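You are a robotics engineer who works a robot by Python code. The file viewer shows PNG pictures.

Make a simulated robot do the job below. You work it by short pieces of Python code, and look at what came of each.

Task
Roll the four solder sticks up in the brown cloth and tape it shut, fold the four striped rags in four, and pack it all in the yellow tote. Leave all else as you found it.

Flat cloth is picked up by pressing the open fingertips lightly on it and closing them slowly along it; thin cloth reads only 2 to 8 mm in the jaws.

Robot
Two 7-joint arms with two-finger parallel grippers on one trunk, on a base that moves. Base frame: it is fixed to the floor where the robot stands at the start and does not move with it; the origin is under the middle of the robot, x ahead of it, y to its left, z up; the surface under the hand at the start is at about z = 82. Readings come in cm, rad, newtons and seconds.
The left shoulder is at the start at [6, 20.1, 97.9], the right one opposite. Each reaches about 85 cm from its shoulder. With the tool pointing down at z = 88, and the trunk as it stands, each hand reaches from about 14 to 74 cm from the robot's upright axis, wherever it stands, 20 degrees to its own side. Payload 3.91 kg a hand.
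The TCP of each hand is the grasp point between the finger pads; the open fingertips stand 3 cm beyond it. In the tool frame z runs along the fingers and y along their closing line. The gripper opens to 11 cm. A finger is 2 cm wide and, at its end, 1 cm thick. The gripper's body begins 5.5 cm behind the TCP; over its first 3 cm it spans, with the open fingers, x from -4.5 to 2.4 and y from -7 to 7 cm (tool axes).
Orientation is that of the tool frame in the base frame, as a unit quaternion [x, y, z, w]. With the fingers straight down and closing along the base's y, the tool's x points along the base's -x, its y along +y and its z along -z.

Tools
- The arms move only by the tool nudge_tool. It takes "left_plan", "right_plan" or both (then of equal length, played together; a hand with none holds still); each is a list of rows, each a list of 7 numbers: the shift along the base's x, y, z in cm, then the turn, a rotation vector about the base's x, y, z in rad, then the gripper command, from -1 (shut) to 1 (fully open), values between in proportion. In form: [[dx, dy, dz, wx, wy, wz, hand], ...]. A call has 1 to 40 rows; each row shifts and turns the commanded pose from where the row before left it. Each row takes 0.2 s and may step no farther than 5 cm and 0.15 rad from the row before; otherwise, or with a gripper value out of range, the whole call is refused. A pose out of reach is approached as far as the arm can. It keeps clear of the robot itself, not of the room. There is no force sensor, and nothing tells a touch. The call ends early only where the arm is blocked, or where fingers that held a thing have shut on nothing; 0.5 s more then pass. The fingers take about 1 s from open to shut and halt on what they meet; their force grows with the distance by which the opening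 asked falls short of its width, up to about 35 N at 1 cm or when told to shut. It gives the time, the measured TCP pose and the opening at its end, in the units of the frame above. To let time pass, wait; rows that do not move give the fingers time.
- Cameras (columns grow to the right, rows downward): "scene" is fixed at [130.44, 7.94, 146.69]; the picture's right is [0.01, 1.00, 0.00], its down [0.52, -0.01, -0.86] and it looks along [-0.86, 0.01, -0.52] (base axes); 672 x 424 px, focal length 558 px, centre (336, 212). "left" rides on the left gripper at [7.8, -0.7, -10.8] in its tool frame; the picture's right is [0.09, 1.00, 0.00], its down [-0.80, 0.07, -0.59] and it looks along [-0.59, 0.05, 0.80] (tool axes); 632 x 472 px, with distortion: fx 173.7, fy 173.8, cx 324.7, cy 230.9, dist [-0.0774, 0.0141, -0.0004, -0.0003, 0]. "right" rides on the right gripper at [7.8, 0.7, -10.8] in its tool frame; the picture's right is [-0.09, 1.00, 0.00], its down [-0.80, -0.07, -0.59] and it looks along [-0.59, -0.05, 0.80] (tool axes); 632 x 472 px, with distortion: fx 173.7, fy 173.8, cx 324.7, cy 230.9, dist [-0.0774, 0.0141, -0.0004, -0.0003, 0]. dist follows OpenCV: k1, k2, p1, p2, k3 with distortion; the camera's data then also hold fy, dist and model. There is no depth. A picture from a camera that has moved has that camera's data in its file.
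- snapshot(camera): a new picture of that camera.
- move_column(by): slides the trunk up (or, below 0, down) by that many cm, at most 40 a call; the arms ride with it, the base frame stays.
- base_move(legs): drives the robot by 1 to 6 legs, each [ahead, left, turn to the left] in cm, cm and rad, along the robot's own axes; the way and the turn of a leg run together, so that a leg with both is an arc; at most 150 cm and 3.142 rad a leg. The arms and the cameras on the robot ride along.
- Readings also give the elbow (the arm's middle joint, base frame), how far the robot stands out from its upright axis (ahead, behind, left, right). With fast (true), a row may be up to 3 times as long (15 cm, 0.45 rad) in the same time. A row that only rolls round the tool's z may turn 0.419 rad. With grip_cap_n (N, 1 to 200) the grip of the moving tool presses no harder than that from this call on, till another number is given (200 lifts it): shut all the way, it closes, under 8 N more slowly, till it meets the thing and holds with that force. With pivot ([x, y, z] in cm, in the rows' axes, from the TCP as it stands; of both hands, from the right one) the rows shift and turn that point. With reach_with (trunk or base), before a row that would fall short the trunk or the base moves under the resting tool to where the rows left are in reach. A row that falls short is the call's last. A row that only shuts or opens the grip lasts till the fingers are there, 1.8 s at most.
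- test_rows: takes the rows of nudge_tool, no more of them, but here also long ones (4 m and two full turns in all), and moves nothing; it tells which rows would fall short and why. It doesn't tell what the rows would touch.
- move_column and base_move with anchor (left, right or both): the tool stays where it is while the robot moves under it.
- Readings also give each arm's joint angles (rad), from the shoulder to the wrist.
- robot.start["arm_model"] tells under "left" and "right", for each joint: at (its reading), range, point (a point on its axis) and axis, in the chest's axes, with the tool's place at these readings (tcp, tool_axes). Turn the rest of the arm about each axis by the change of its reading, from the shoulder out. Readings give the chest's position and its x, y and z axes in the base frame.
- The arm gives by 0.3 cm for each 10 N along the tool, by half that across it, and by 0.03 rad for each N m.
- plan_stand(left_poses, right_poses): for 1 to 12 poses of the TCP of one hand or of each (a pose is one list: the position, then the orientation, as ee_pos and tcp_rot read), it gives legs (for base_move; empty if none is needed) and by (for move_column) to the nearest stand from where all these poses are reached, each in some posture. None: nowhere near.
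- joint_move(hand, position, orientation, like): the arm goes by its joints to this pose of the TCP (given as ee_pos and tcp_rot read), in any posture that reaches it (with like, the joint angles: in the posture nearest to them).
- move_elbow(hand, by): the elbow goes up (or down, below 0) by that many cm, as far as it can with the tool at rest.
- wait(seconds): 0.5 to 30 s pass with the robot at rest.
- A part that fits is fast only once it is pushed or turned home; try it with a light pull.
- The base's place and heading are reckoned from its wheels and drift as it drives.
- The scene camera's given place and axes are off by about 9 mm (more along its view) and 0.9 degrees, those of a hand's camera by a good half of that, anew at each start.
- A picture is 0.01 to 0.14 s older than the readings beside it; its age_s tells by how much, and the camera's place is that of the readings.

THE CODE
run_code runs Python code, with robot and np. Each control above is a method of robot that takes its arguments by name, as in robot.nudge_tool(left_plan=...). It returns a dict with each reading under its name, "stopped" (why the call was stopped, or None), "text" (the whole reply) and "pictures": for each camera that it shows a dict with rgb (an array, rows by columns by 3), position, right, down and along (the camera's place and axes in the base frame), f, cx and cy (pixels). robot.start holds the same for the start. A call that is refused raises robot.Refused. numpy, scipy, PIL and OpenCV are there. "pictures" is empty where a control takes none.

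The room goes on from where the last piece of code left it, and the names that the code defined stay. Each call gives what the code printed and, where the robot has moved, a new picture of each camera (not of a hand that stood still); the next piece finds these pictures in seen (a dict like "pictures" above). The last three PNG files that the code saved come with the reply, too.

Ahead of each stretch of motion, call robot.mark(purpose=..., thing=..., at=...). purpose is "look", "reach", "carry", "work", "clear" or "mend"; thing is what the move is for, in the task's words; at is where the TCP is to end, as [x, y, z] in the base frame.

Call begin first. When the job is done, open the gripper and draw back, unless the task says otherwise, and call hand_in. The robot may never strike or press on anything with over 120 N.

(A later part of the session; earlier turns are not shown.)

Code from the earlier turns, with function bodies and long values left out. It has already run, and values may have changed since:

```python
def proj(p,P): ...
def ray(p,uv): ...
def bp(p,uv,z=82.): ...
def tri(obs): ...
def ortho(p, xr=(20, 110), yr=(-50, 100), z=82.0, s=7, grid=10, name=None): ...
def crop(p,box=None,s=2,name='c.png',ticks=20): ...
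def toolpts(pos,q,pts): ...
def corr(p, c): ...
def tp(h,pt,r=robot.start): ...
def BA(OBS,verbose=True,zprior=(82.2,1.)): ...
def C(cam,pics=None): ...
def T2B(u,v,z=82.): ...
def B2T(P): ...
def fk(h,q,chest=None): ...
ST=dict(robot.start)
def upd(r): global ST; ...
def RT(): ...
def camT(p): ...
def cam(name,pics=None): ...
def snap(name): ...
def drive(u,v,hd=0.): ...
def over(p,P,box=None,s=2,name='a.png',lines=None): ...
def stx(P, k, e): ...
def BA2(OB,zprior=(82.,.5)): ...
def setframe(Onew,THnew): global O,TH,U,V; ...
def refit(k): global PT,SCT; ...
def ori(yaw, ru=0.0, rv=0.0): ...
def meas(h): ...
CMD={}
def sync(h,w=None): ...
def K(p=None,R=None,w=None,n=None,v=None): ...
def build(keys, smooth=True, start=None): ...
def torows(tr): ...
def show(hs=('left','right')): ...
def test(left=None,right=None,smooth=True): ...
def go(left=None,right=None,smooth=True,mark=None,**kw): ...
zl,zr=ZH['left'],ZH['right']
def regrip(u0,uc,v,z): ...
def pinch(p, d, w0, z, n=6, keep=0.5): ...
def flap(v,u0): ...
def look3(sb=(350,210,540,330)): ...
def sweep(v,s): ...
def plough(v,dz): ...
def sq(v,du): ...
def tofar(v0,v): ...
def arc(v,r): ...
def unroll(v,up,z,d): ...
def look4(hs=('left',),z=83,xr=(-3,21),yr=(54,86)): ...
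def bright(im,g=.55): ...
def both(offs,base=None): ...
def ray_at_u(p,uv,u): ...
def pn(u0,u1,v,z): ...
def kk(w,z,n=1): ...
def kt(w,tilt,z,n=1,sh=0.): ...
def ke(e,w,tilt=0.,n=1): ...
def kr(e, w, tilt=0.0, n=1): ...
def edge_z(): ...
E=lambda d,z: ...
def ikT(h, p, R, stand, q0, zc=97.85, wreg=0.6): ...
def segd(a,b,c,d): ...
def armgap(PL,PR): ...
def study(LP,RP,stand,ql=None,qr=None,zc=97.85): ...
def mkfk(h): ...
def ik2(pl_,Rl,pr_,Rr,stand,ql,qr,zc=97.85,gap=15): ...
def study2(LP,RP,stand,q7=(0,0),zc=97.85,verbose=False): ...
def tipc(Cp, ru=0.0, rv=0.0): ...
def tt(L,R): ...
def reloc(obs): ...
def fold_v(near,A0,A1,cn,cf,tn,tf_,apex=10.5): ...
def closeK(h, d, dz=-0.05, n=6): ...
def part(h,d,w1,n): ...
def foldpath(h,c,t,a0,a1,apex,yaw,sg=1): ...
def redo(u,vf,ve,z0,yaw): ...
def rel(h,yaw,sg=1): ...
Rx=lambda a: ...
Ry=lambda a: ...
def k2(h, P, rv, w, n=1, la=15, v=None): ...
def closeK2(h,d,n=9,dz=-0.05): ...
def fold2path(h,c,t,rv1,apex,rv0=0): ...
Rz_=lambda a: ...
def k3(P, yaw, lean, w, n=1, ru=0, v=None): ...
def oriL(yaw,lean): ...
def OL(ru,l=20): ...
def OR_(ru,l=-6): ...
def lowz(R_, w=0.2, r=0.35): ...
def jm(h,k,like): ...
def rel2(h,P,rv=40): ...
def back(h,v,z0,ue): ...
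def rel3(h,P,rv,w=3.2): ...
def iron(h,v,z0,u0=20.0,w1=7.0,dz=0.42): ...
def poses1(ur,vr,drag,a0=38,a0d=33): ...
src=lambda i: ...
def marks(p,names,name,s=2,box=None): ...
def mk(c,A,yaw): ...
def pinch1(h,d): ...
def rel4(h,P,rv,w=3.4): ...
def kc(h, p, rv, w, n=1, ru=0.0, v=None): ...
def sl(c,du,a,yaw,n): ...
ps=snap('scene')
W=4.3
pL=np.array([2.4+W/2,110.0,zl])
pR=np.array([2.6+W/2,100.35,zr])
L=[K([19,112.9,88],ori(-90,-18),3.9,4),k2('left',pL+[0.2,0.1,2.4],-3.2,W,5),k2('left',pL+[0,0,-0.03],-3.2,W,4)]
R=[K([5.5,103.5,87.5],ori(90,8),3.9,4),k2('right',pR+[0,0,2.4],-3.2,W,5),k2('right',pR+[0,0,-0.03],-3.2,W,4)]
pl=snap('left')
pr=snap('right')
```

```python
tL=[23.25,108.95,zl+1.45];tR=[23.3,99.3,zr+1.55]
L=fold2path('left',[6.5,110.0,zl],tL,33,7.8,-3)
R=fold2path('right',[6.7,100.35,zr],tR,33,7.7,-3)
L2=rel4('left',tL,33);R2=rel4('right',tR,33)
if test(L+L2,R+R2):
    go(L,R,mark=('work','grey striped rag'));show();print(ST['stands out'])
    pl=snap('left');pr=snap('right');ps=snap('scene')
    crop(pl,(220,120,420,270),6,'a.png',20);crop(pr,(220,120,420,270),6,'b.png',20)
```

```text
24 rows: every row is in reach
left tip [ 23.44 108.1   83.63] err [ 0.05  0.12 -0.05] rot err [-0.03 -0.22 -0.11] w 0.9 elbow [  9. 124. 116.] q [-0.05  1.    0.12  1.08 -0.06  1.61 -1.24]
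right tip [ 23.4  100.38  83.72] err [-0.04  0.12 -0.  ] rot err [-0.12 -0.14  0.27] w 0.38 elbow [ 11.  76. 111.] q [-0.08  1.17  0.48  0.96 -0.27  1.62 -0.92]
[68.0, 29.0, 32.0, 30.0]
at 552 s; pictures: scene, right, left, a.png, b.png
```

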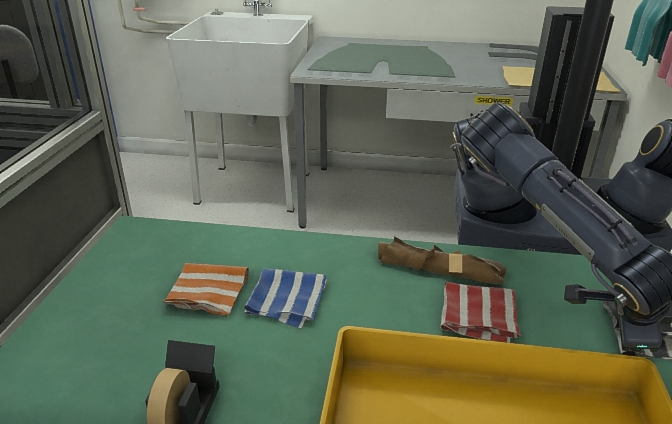

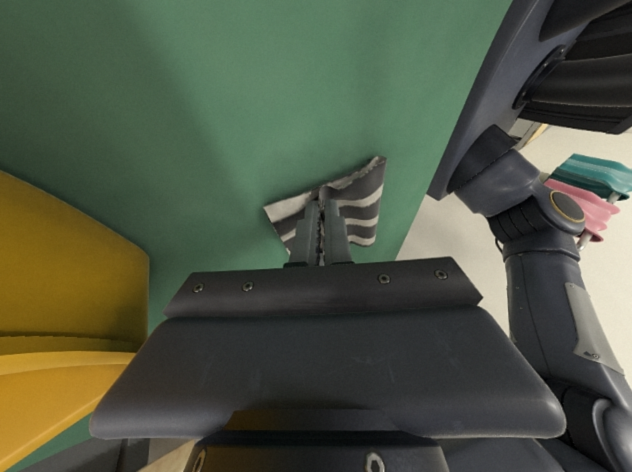

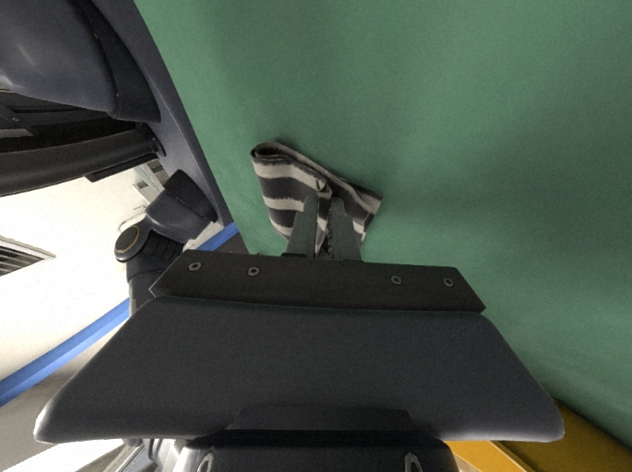

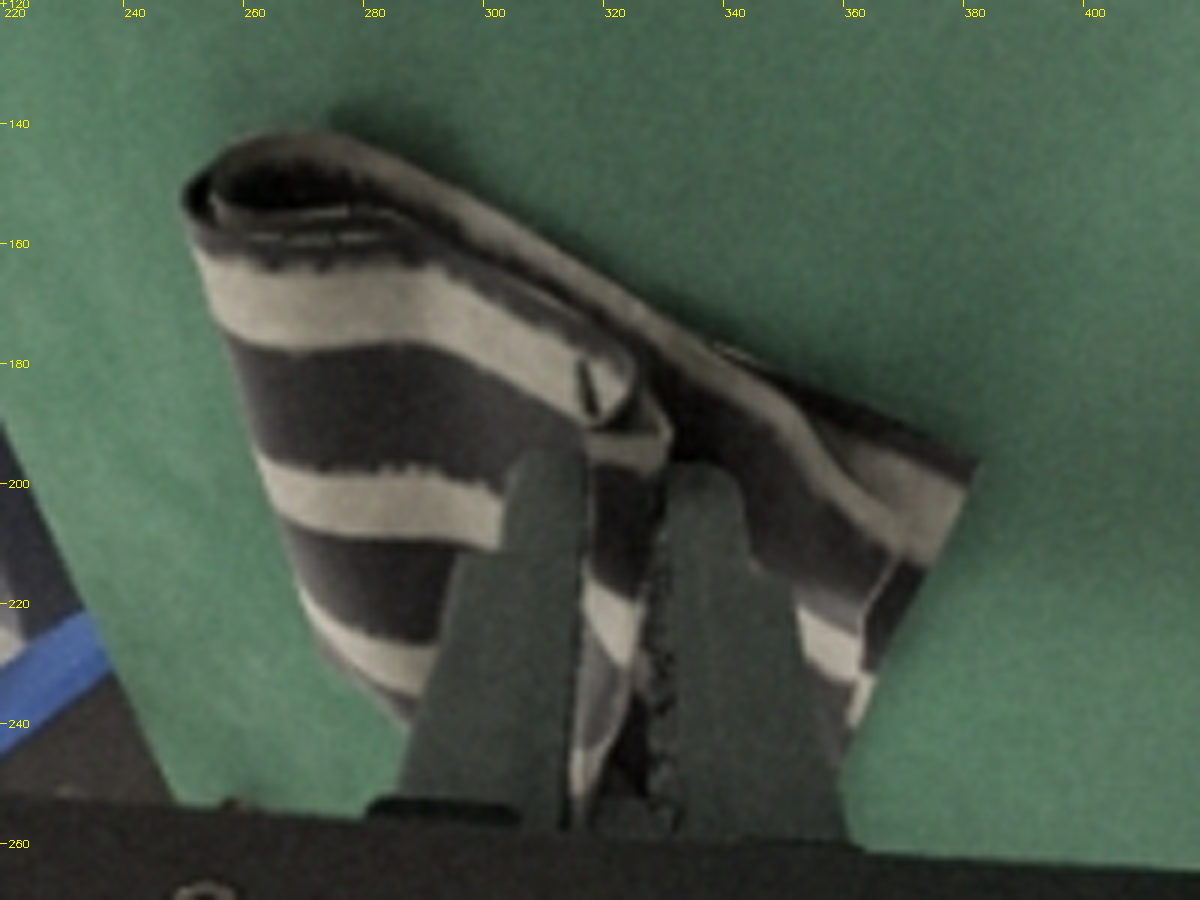

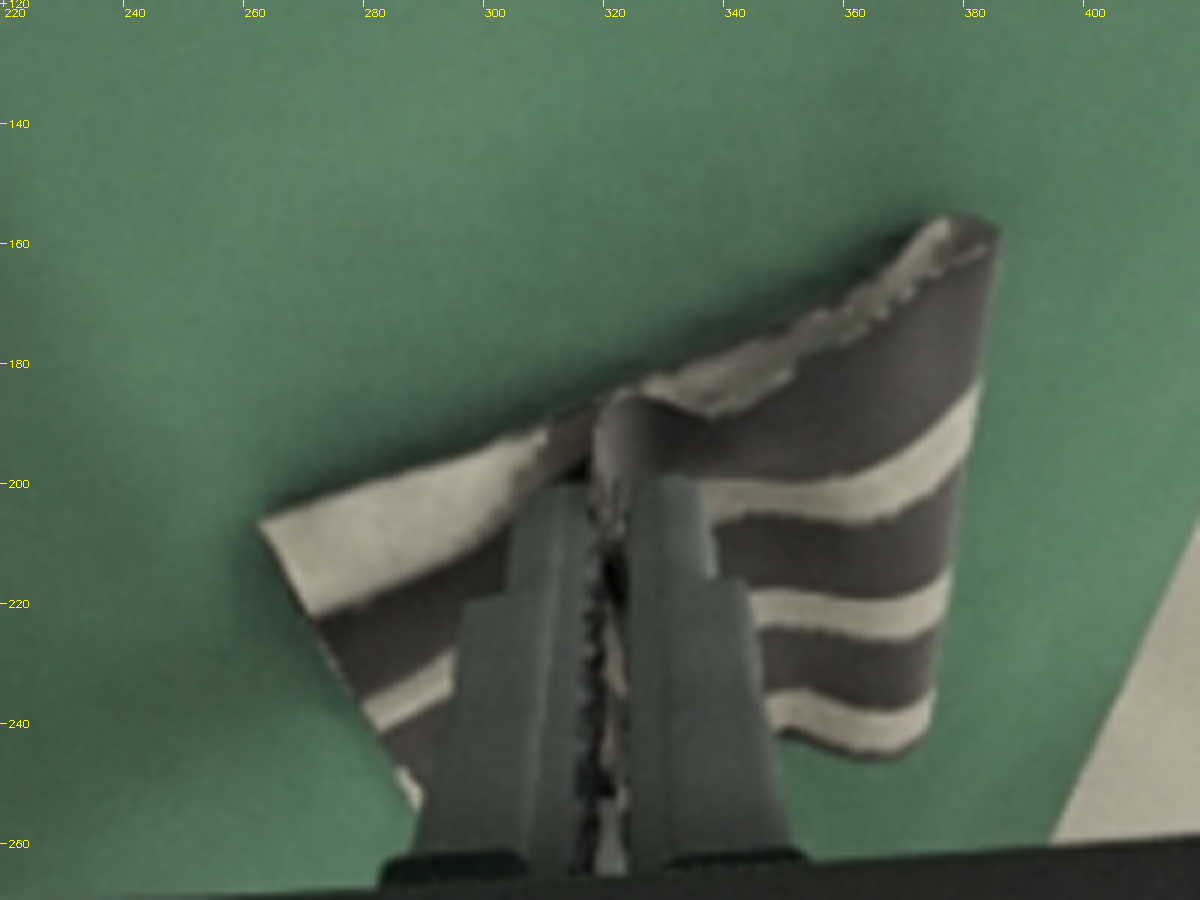

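```python
go(L2,R2,mark=('clear','grey striped rag'));show()
pl=snap('left');pr=snap('right');ps=snap('scene')
crop(pl,(230,120,380,250),8,'a.png',10);crop(pr,(275,125,425,255),8,'b.png',10);ortho(pr,(12,32),(95,114),82.4,45,1,'c.png')
```

```text
left tip [ 25.11 108.12  88.64] err [ 0.04  0.15 -0.05] rot err [0.19 0.16 0.16] w 3.91 elbow [  1. 125. 124.] q [-0.15  0.67  0.09  1.42 -0.16  1.18 -1.25]
right tip [ 25.09 100.35  88.74] err [-0.04  0.08  0.01] rot err [ 0.05 -0.28  0.13] w 3.83 elbow [  5.  74. 120.] q [-0.13  0.85  0.47  1.31 -0.44  1.22 -0.87]
at 555 s; pictures: scene, right, left, a.png, b.png, c.png
```

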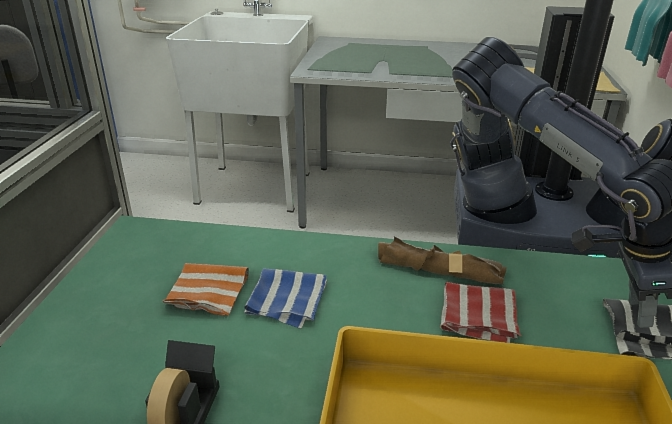

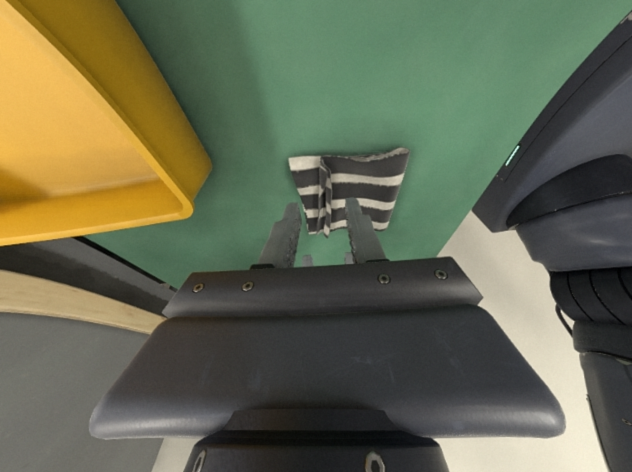

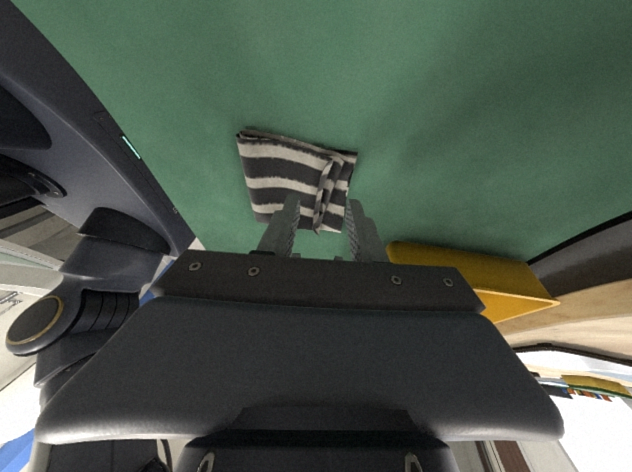

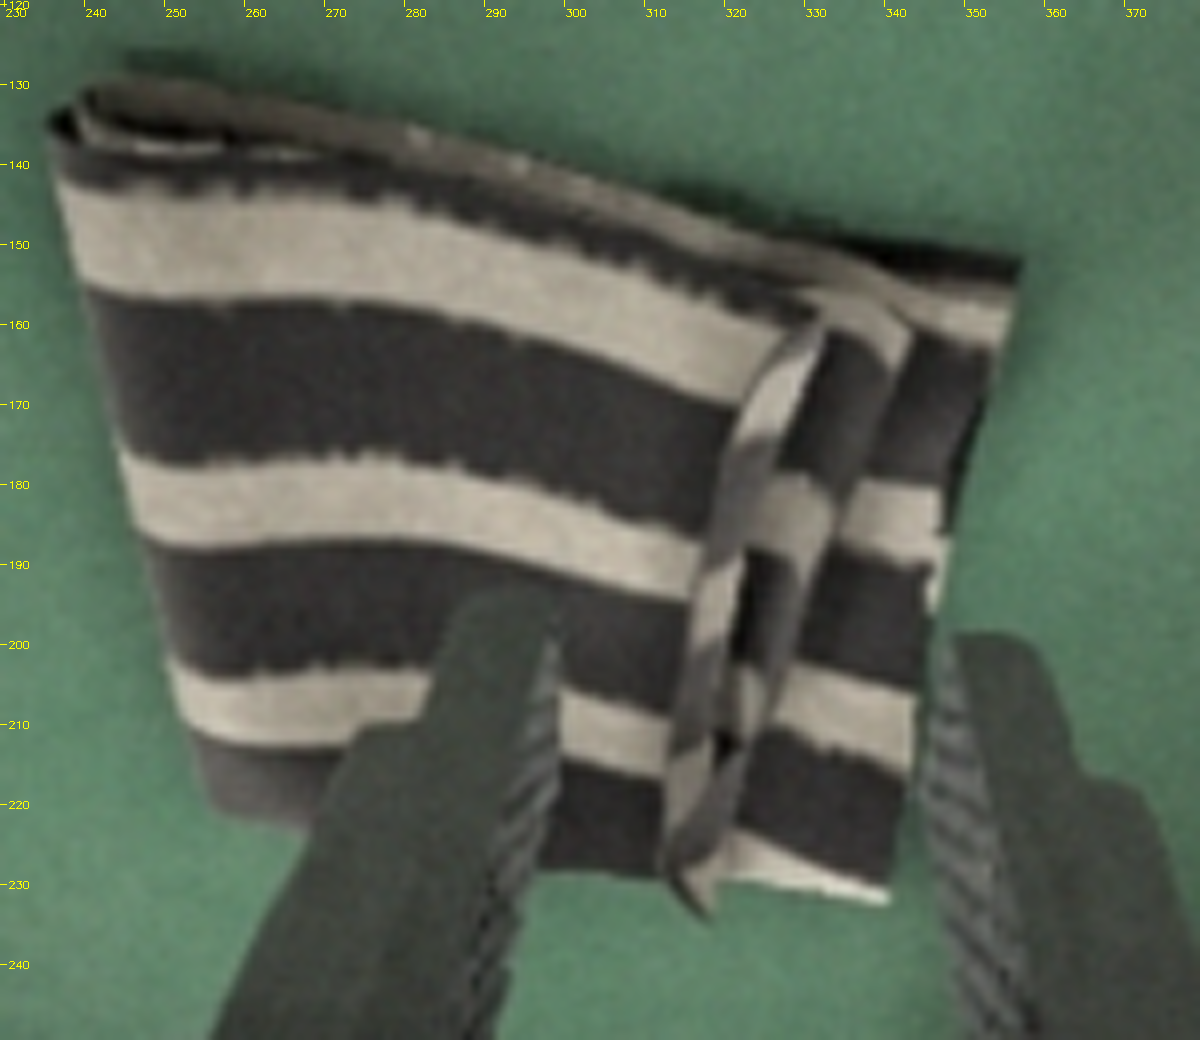

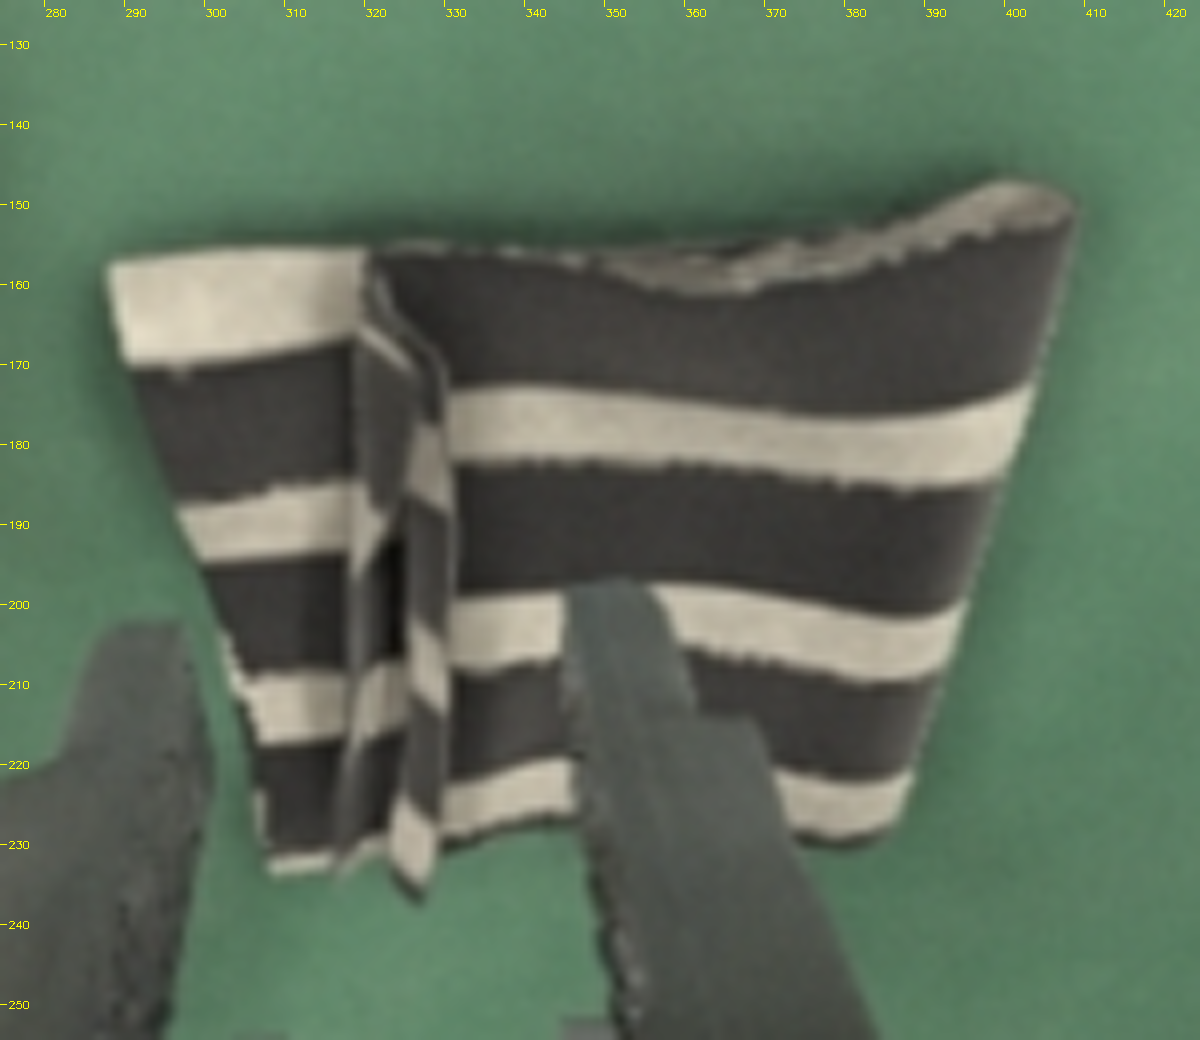

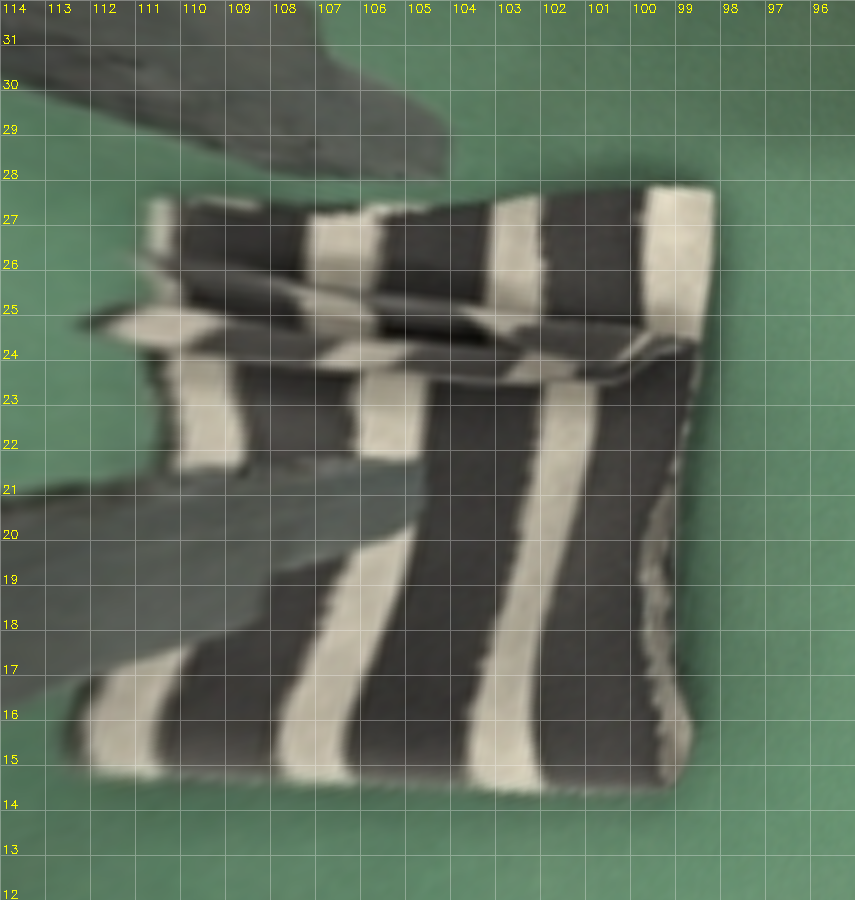

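```python
L=iron('left',109.2,zl,20.0,6.8,0.45);R=iron('right',99.5,zr,20.0,6.8,0.48)
if test(L,R,False):
    go(L[:2],R[:2],smooth=True,mark=('work','grey striped rag'))
    go(L[2:3],R[2:3],smooth=False);show()
    pl=snap('left');pr=snap('right');ps=snap('scene')
    crop(pl,(200,130,440,280),5,'a.png',20);crop(pr,(200,130,440,280),5,'b.png',20);crop(ps,(560,250,672,380),6,'c.png',20)
```

```text
17 rows: every row is in reach
left tip [ 23.47 108.37  82.66] err [0.07 0.16 0.01] rot err [0.05 0.3  0.22] w 6.8 elbow [  1. 125. 124.] q [-0.17  0.67  0.05  1.64 -0.26  0.89 -1.19]
right tip [ 23.35 100.57  82.62] err [-0.05  0.08  0.  ] rot err [ 0.02 -0.19 -0.1 ] w 6.79 elbow [  5.  75. 120.] q [-0.17  0.85  0.39  1.52 -0.56  0.96 -0.76]
at 559 s; pictures: scene, right, left, a.png, b.png, c.png
```

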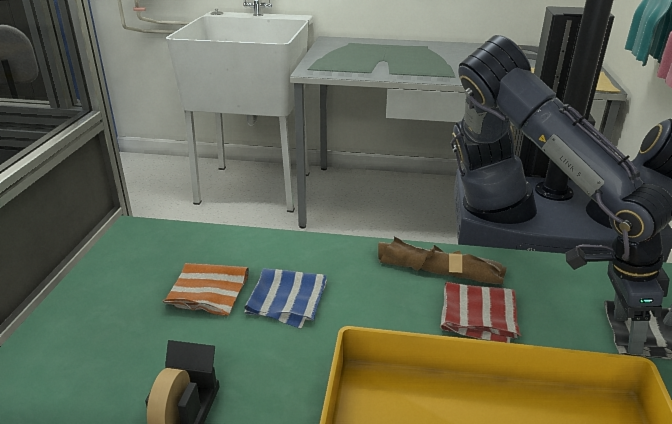

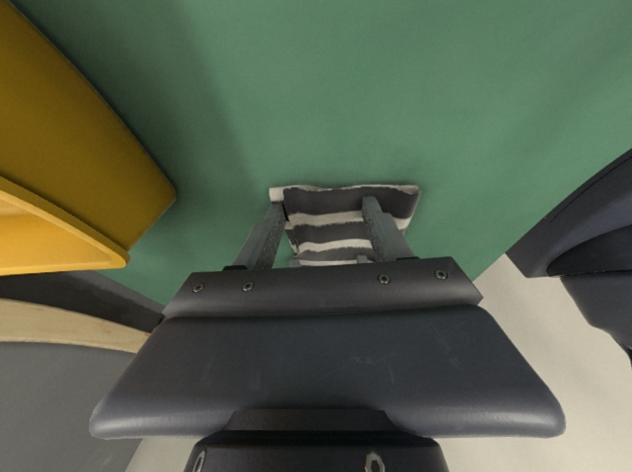

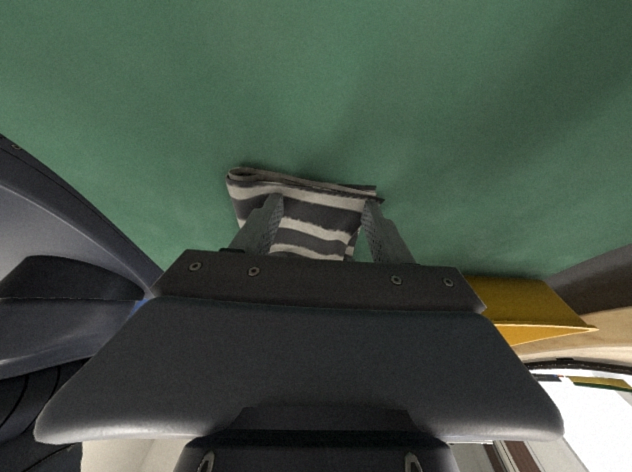

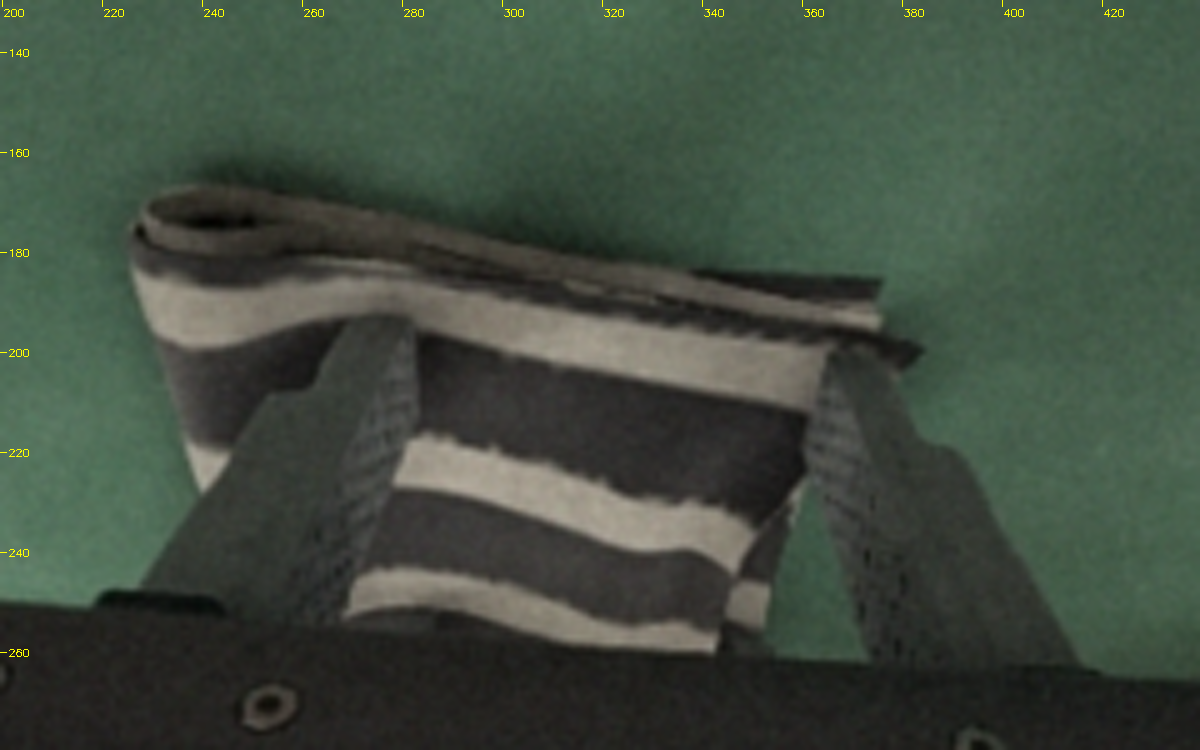

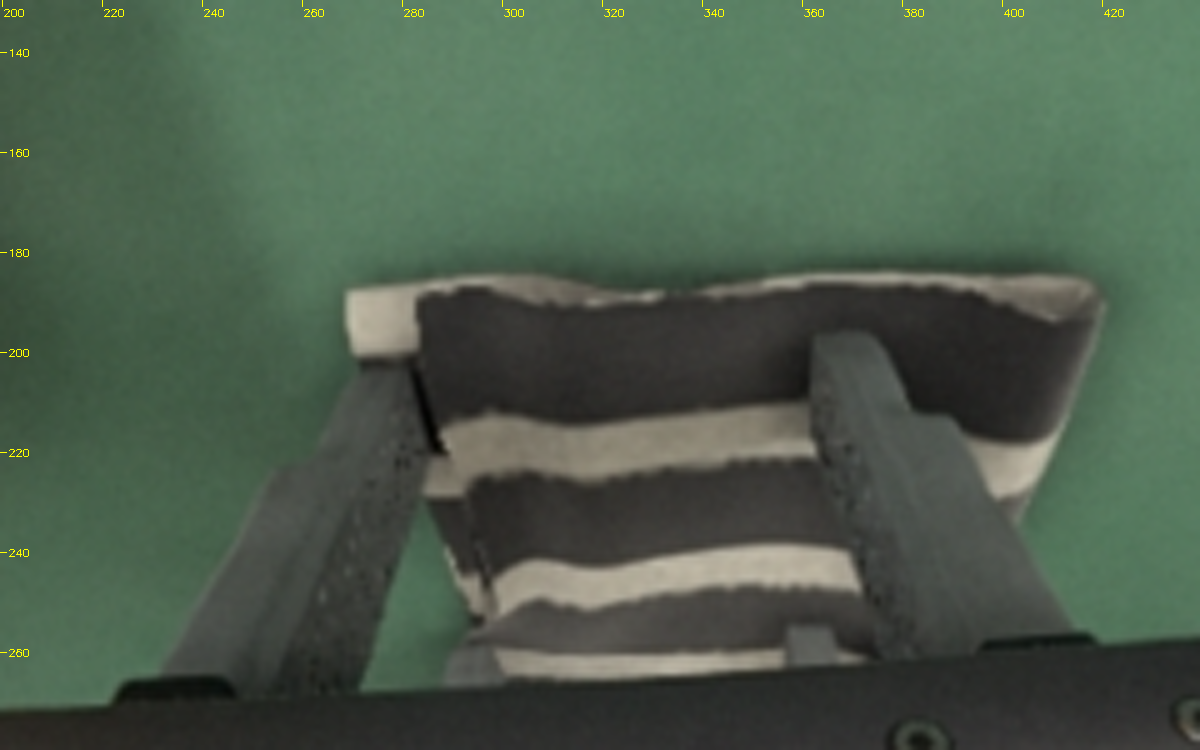

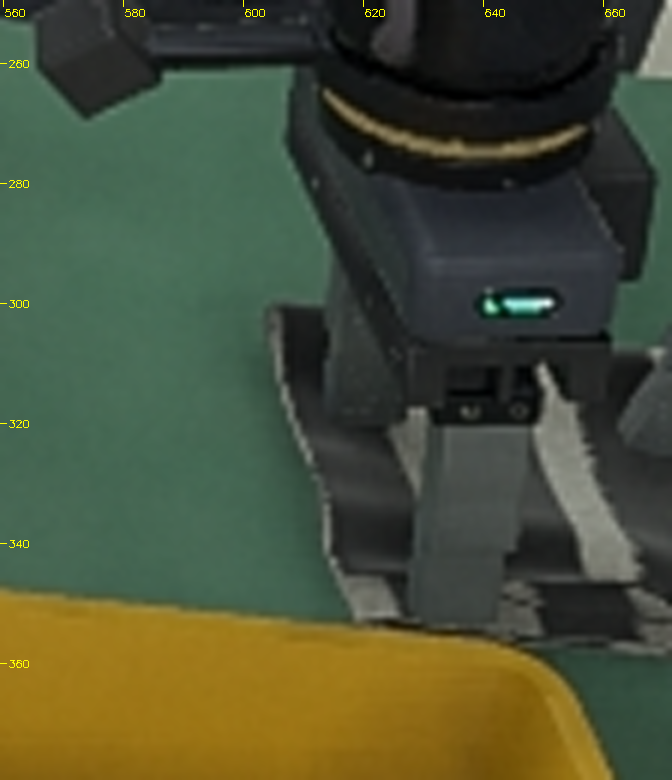

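```python
nl=bp(pl,(226,178),82.7);nr=bp(pr,(420.5,189),82.7);print(nl,nr)
WS=2.8
pl0=CMD['left'][0];pr0=CMD['right'][0]
L=[K(pl0+[0,0,2.4],None,6.6,2),k2('left',[19.5,109.6,85.6],-3,4.0,3,13),k2('left',[16.2,109.5,84.9],-5.5,WS,3)]
R=[K(pr0+[0,0,2.4],None,6.6,2),k2('right',[19.5,99.9,85.6],-3,4.0,3,13),k2('right',[16.2,100.1,84.9],-5.5,WS,3)]
if test(L,R):
    go(L,R,mark=('reach','grey striped rag'));show()
    pl=snap('left');pr=snap('right');ps=snap('scene')
    ortho(pl,(12,32),(95,114),82.7,45,1,'a.png');ortho(pr,(12,32),(95,114),82.7,45,1,'b.png');crop(ps,(560,250,672,380),6,'c.png',20)
```

```text
[ 15.73 110.49  82.7 ] [15.23 99.04 82.7 ]
8 rows: every row is in reach
left tip [ 16.2  108.67  85.11] err [ 0.02  0.13 -0.05] rot err [ 0.28  0.28 -0.08] w 2.79 elbow [ -6. 128. 128.] q [-0.14  0.41  0.09  1.99 -0.23  0.68 -1.2 ]
right tip [ 16.05 101.16  85.14] err [-0.12  0.09 -0.02] rot err [-0.07 -0.33 -0.08] w 2.83 elbow [  0.  73. 125.] q [-0.18  0.64  0.44  1.88 -0.59  0.73 -0.6 ]
at 561 s; pictures: scene, right, left, a.png, b.png, c.png
```

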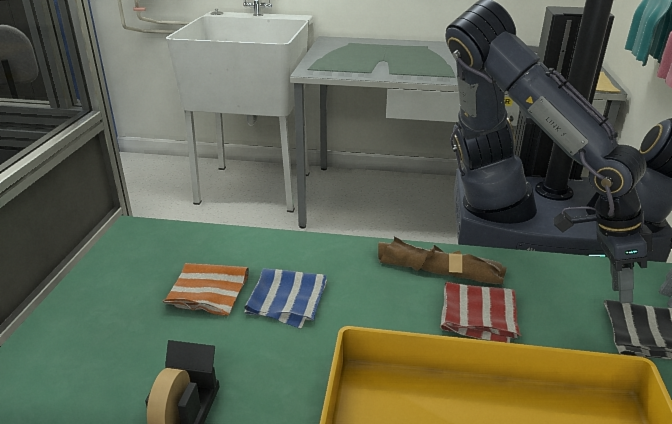

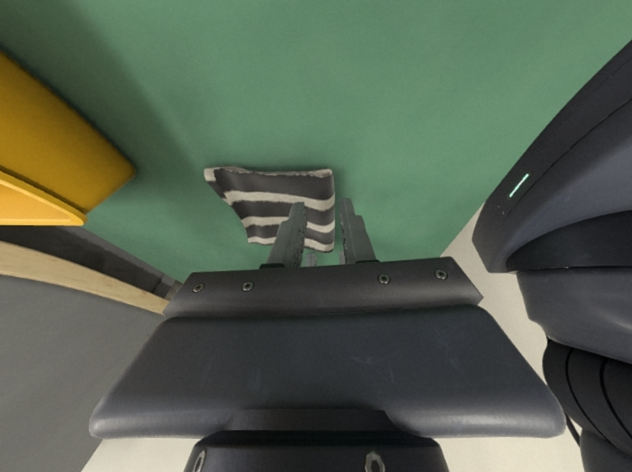

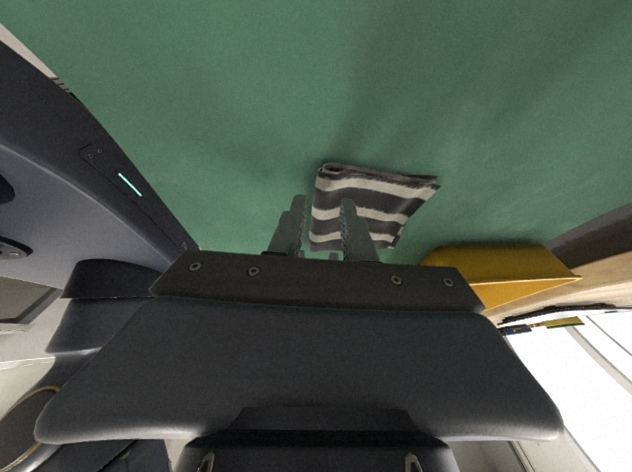

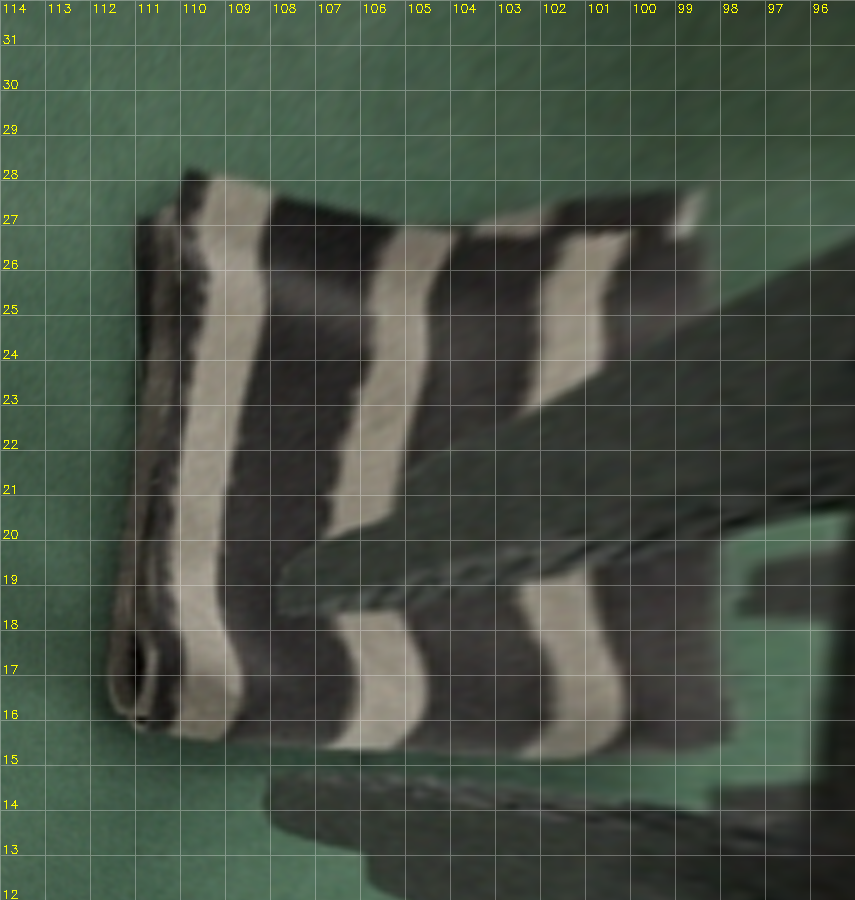

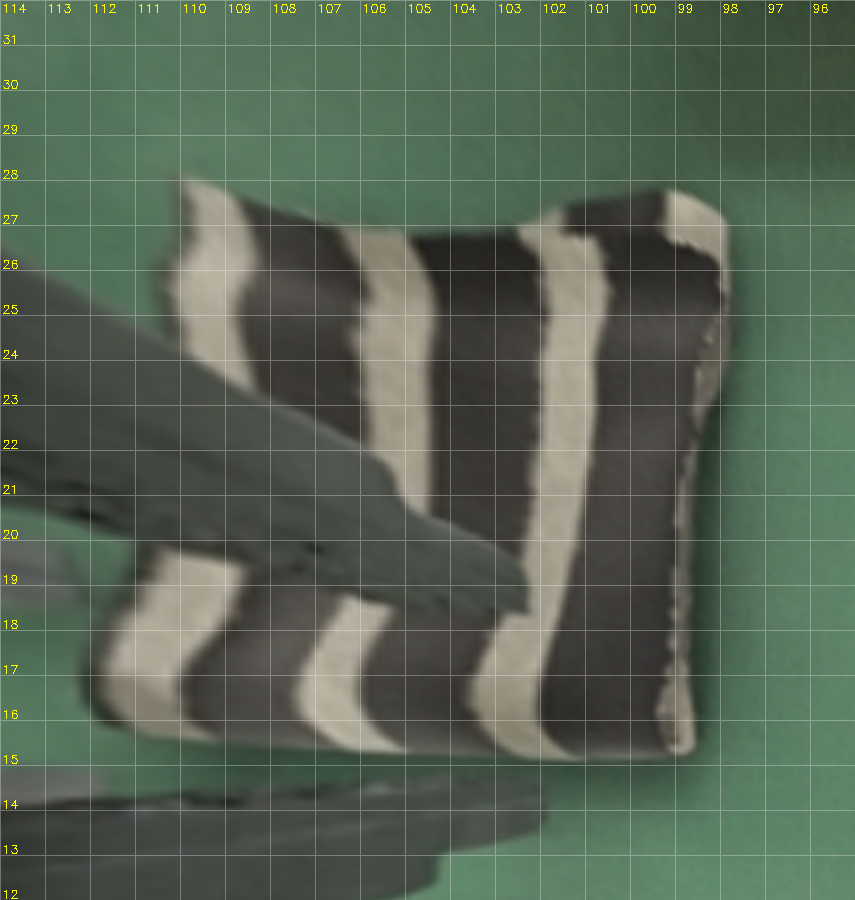

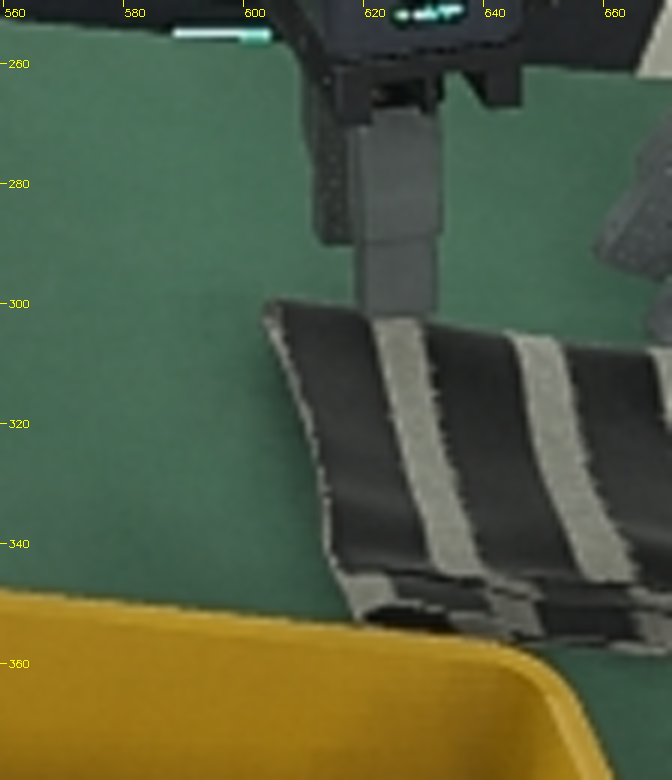

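```python
def sp_down(h,P):
    z0=zl+0.06 if h=='left' else zr+0.08
    return [k2(h,[P[0],P[1],z0+1.2],-5.5,WS,2),k2(h,[P[0],P[1],z0],-5.5,WS,3)]
PL=[16.45,109.6];PR=[16.15,99.95]
go(sp_down('left',PL),sp_down('right',PR),mark=('reach','grey striped rag'));show()
pl=snap('left');pr=snap('right');crop(pl,(250,150,410,250),6,'a.png',20);crop(pr,(240,150,400,250),6,'b.png',20)
```

```text
left tip [ 16.5  108.8   82.51] err [0.07 0.17 0.18] rot err [0.12 0.11 0.01] w 2.79 elbow [ -4. 127. 127.] q [-0.12  0.48  0.08  2.   -0.25  0.6  -1.21]
right tip [ 15.98 101.03  82.44] err [-0.14  0.11  0.14] rot err [-0.07 -0.33 -0.08] w 2.83 elbow [  1.  73. 124.] q [-0.19  0.68  0.39  1.9  -0.64  0.65 -0.58]
at 562 s; pictures: scene, right, left, a.png, b.png
```

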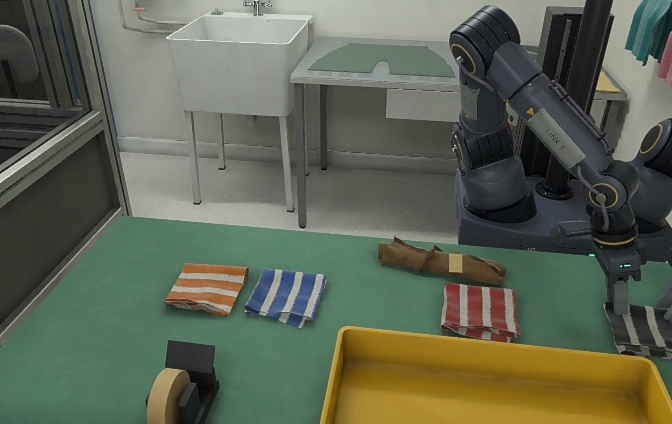

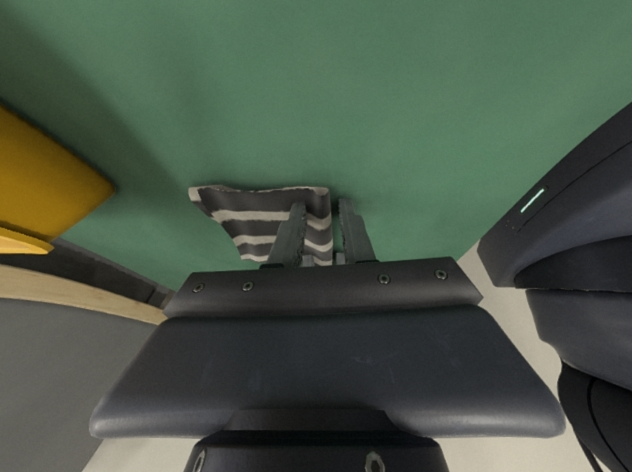

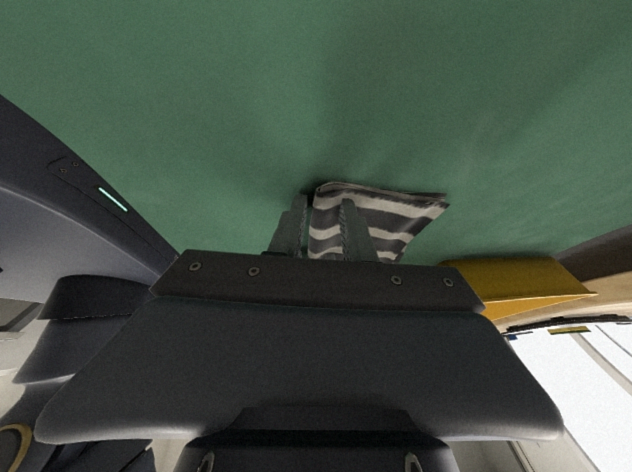

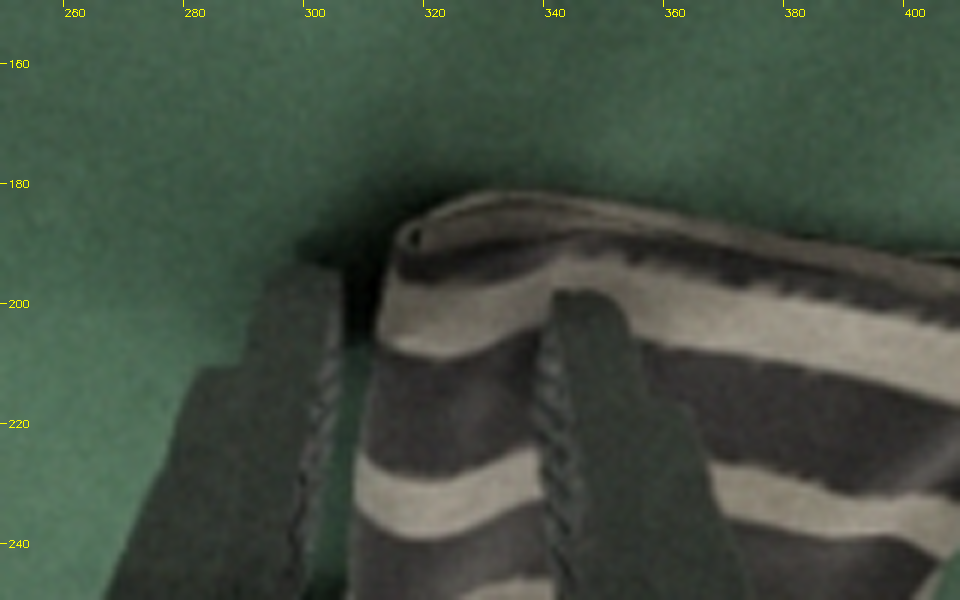

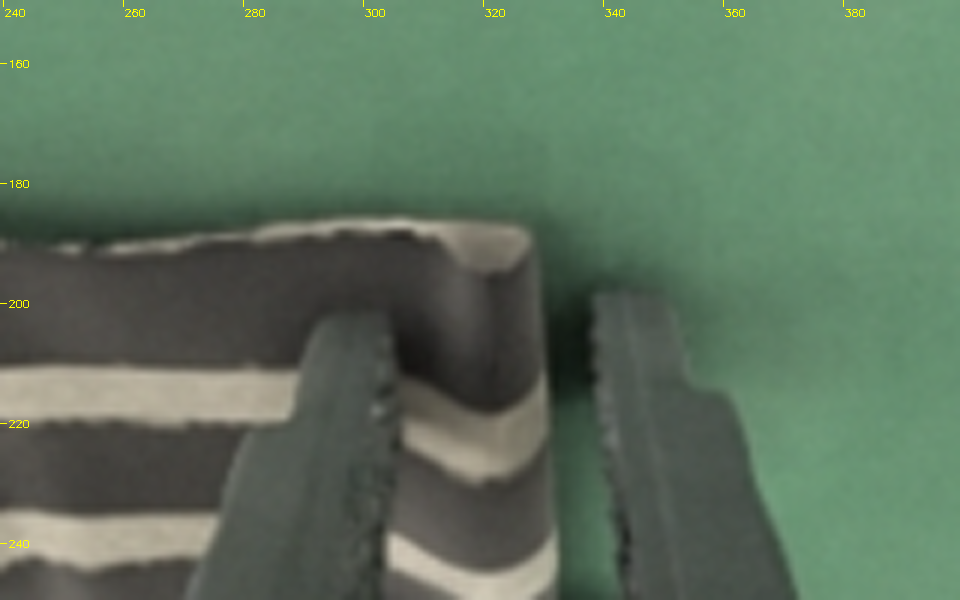

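```python
def sp_close(h):
    p,R_,w=CMD[h]
    return [K(p+[0.15,0,0],None,w-0.3,1),K(p+[w/2-0.3,0,0.12],None,0.0,7),K(None,None,0.0,1)]
go(sp_close('left'),sp_close('right'),smooth=False,mark=('reach','grey striped rag'));show()
pl=snap('left');pr=snap('right');crop(pl,(250,150,410,250),6,'a.png',20);crop(pr,(240,150,400,250),6,'b.png',20)
ps=snap('scene');crop(ps,(300,300,672,424),3,'c.png',20)
```

```text
left tip [ 17.45 108.74  82.62] err [-0.08  0.11  0.17] rot err [0.1  0.31 0.24] w 0.36 elbow [ -4. 127. 126.] q [-0.11  0.5   0.08  1.97 -0.24  0.62 -1.22]
right tip [ 16.99 101.12  82.64] err [-0.24  0.2   0.22] rot err [-0.1  -0.22  0.35] w 0.45 elbow [  2.  73. 124.] q [-0.17  0.7   0.4   1.86 -0.63  0.68 -0.61]
at 565 s; pictures: scene, right, left, a.png, b.png, c.png
```

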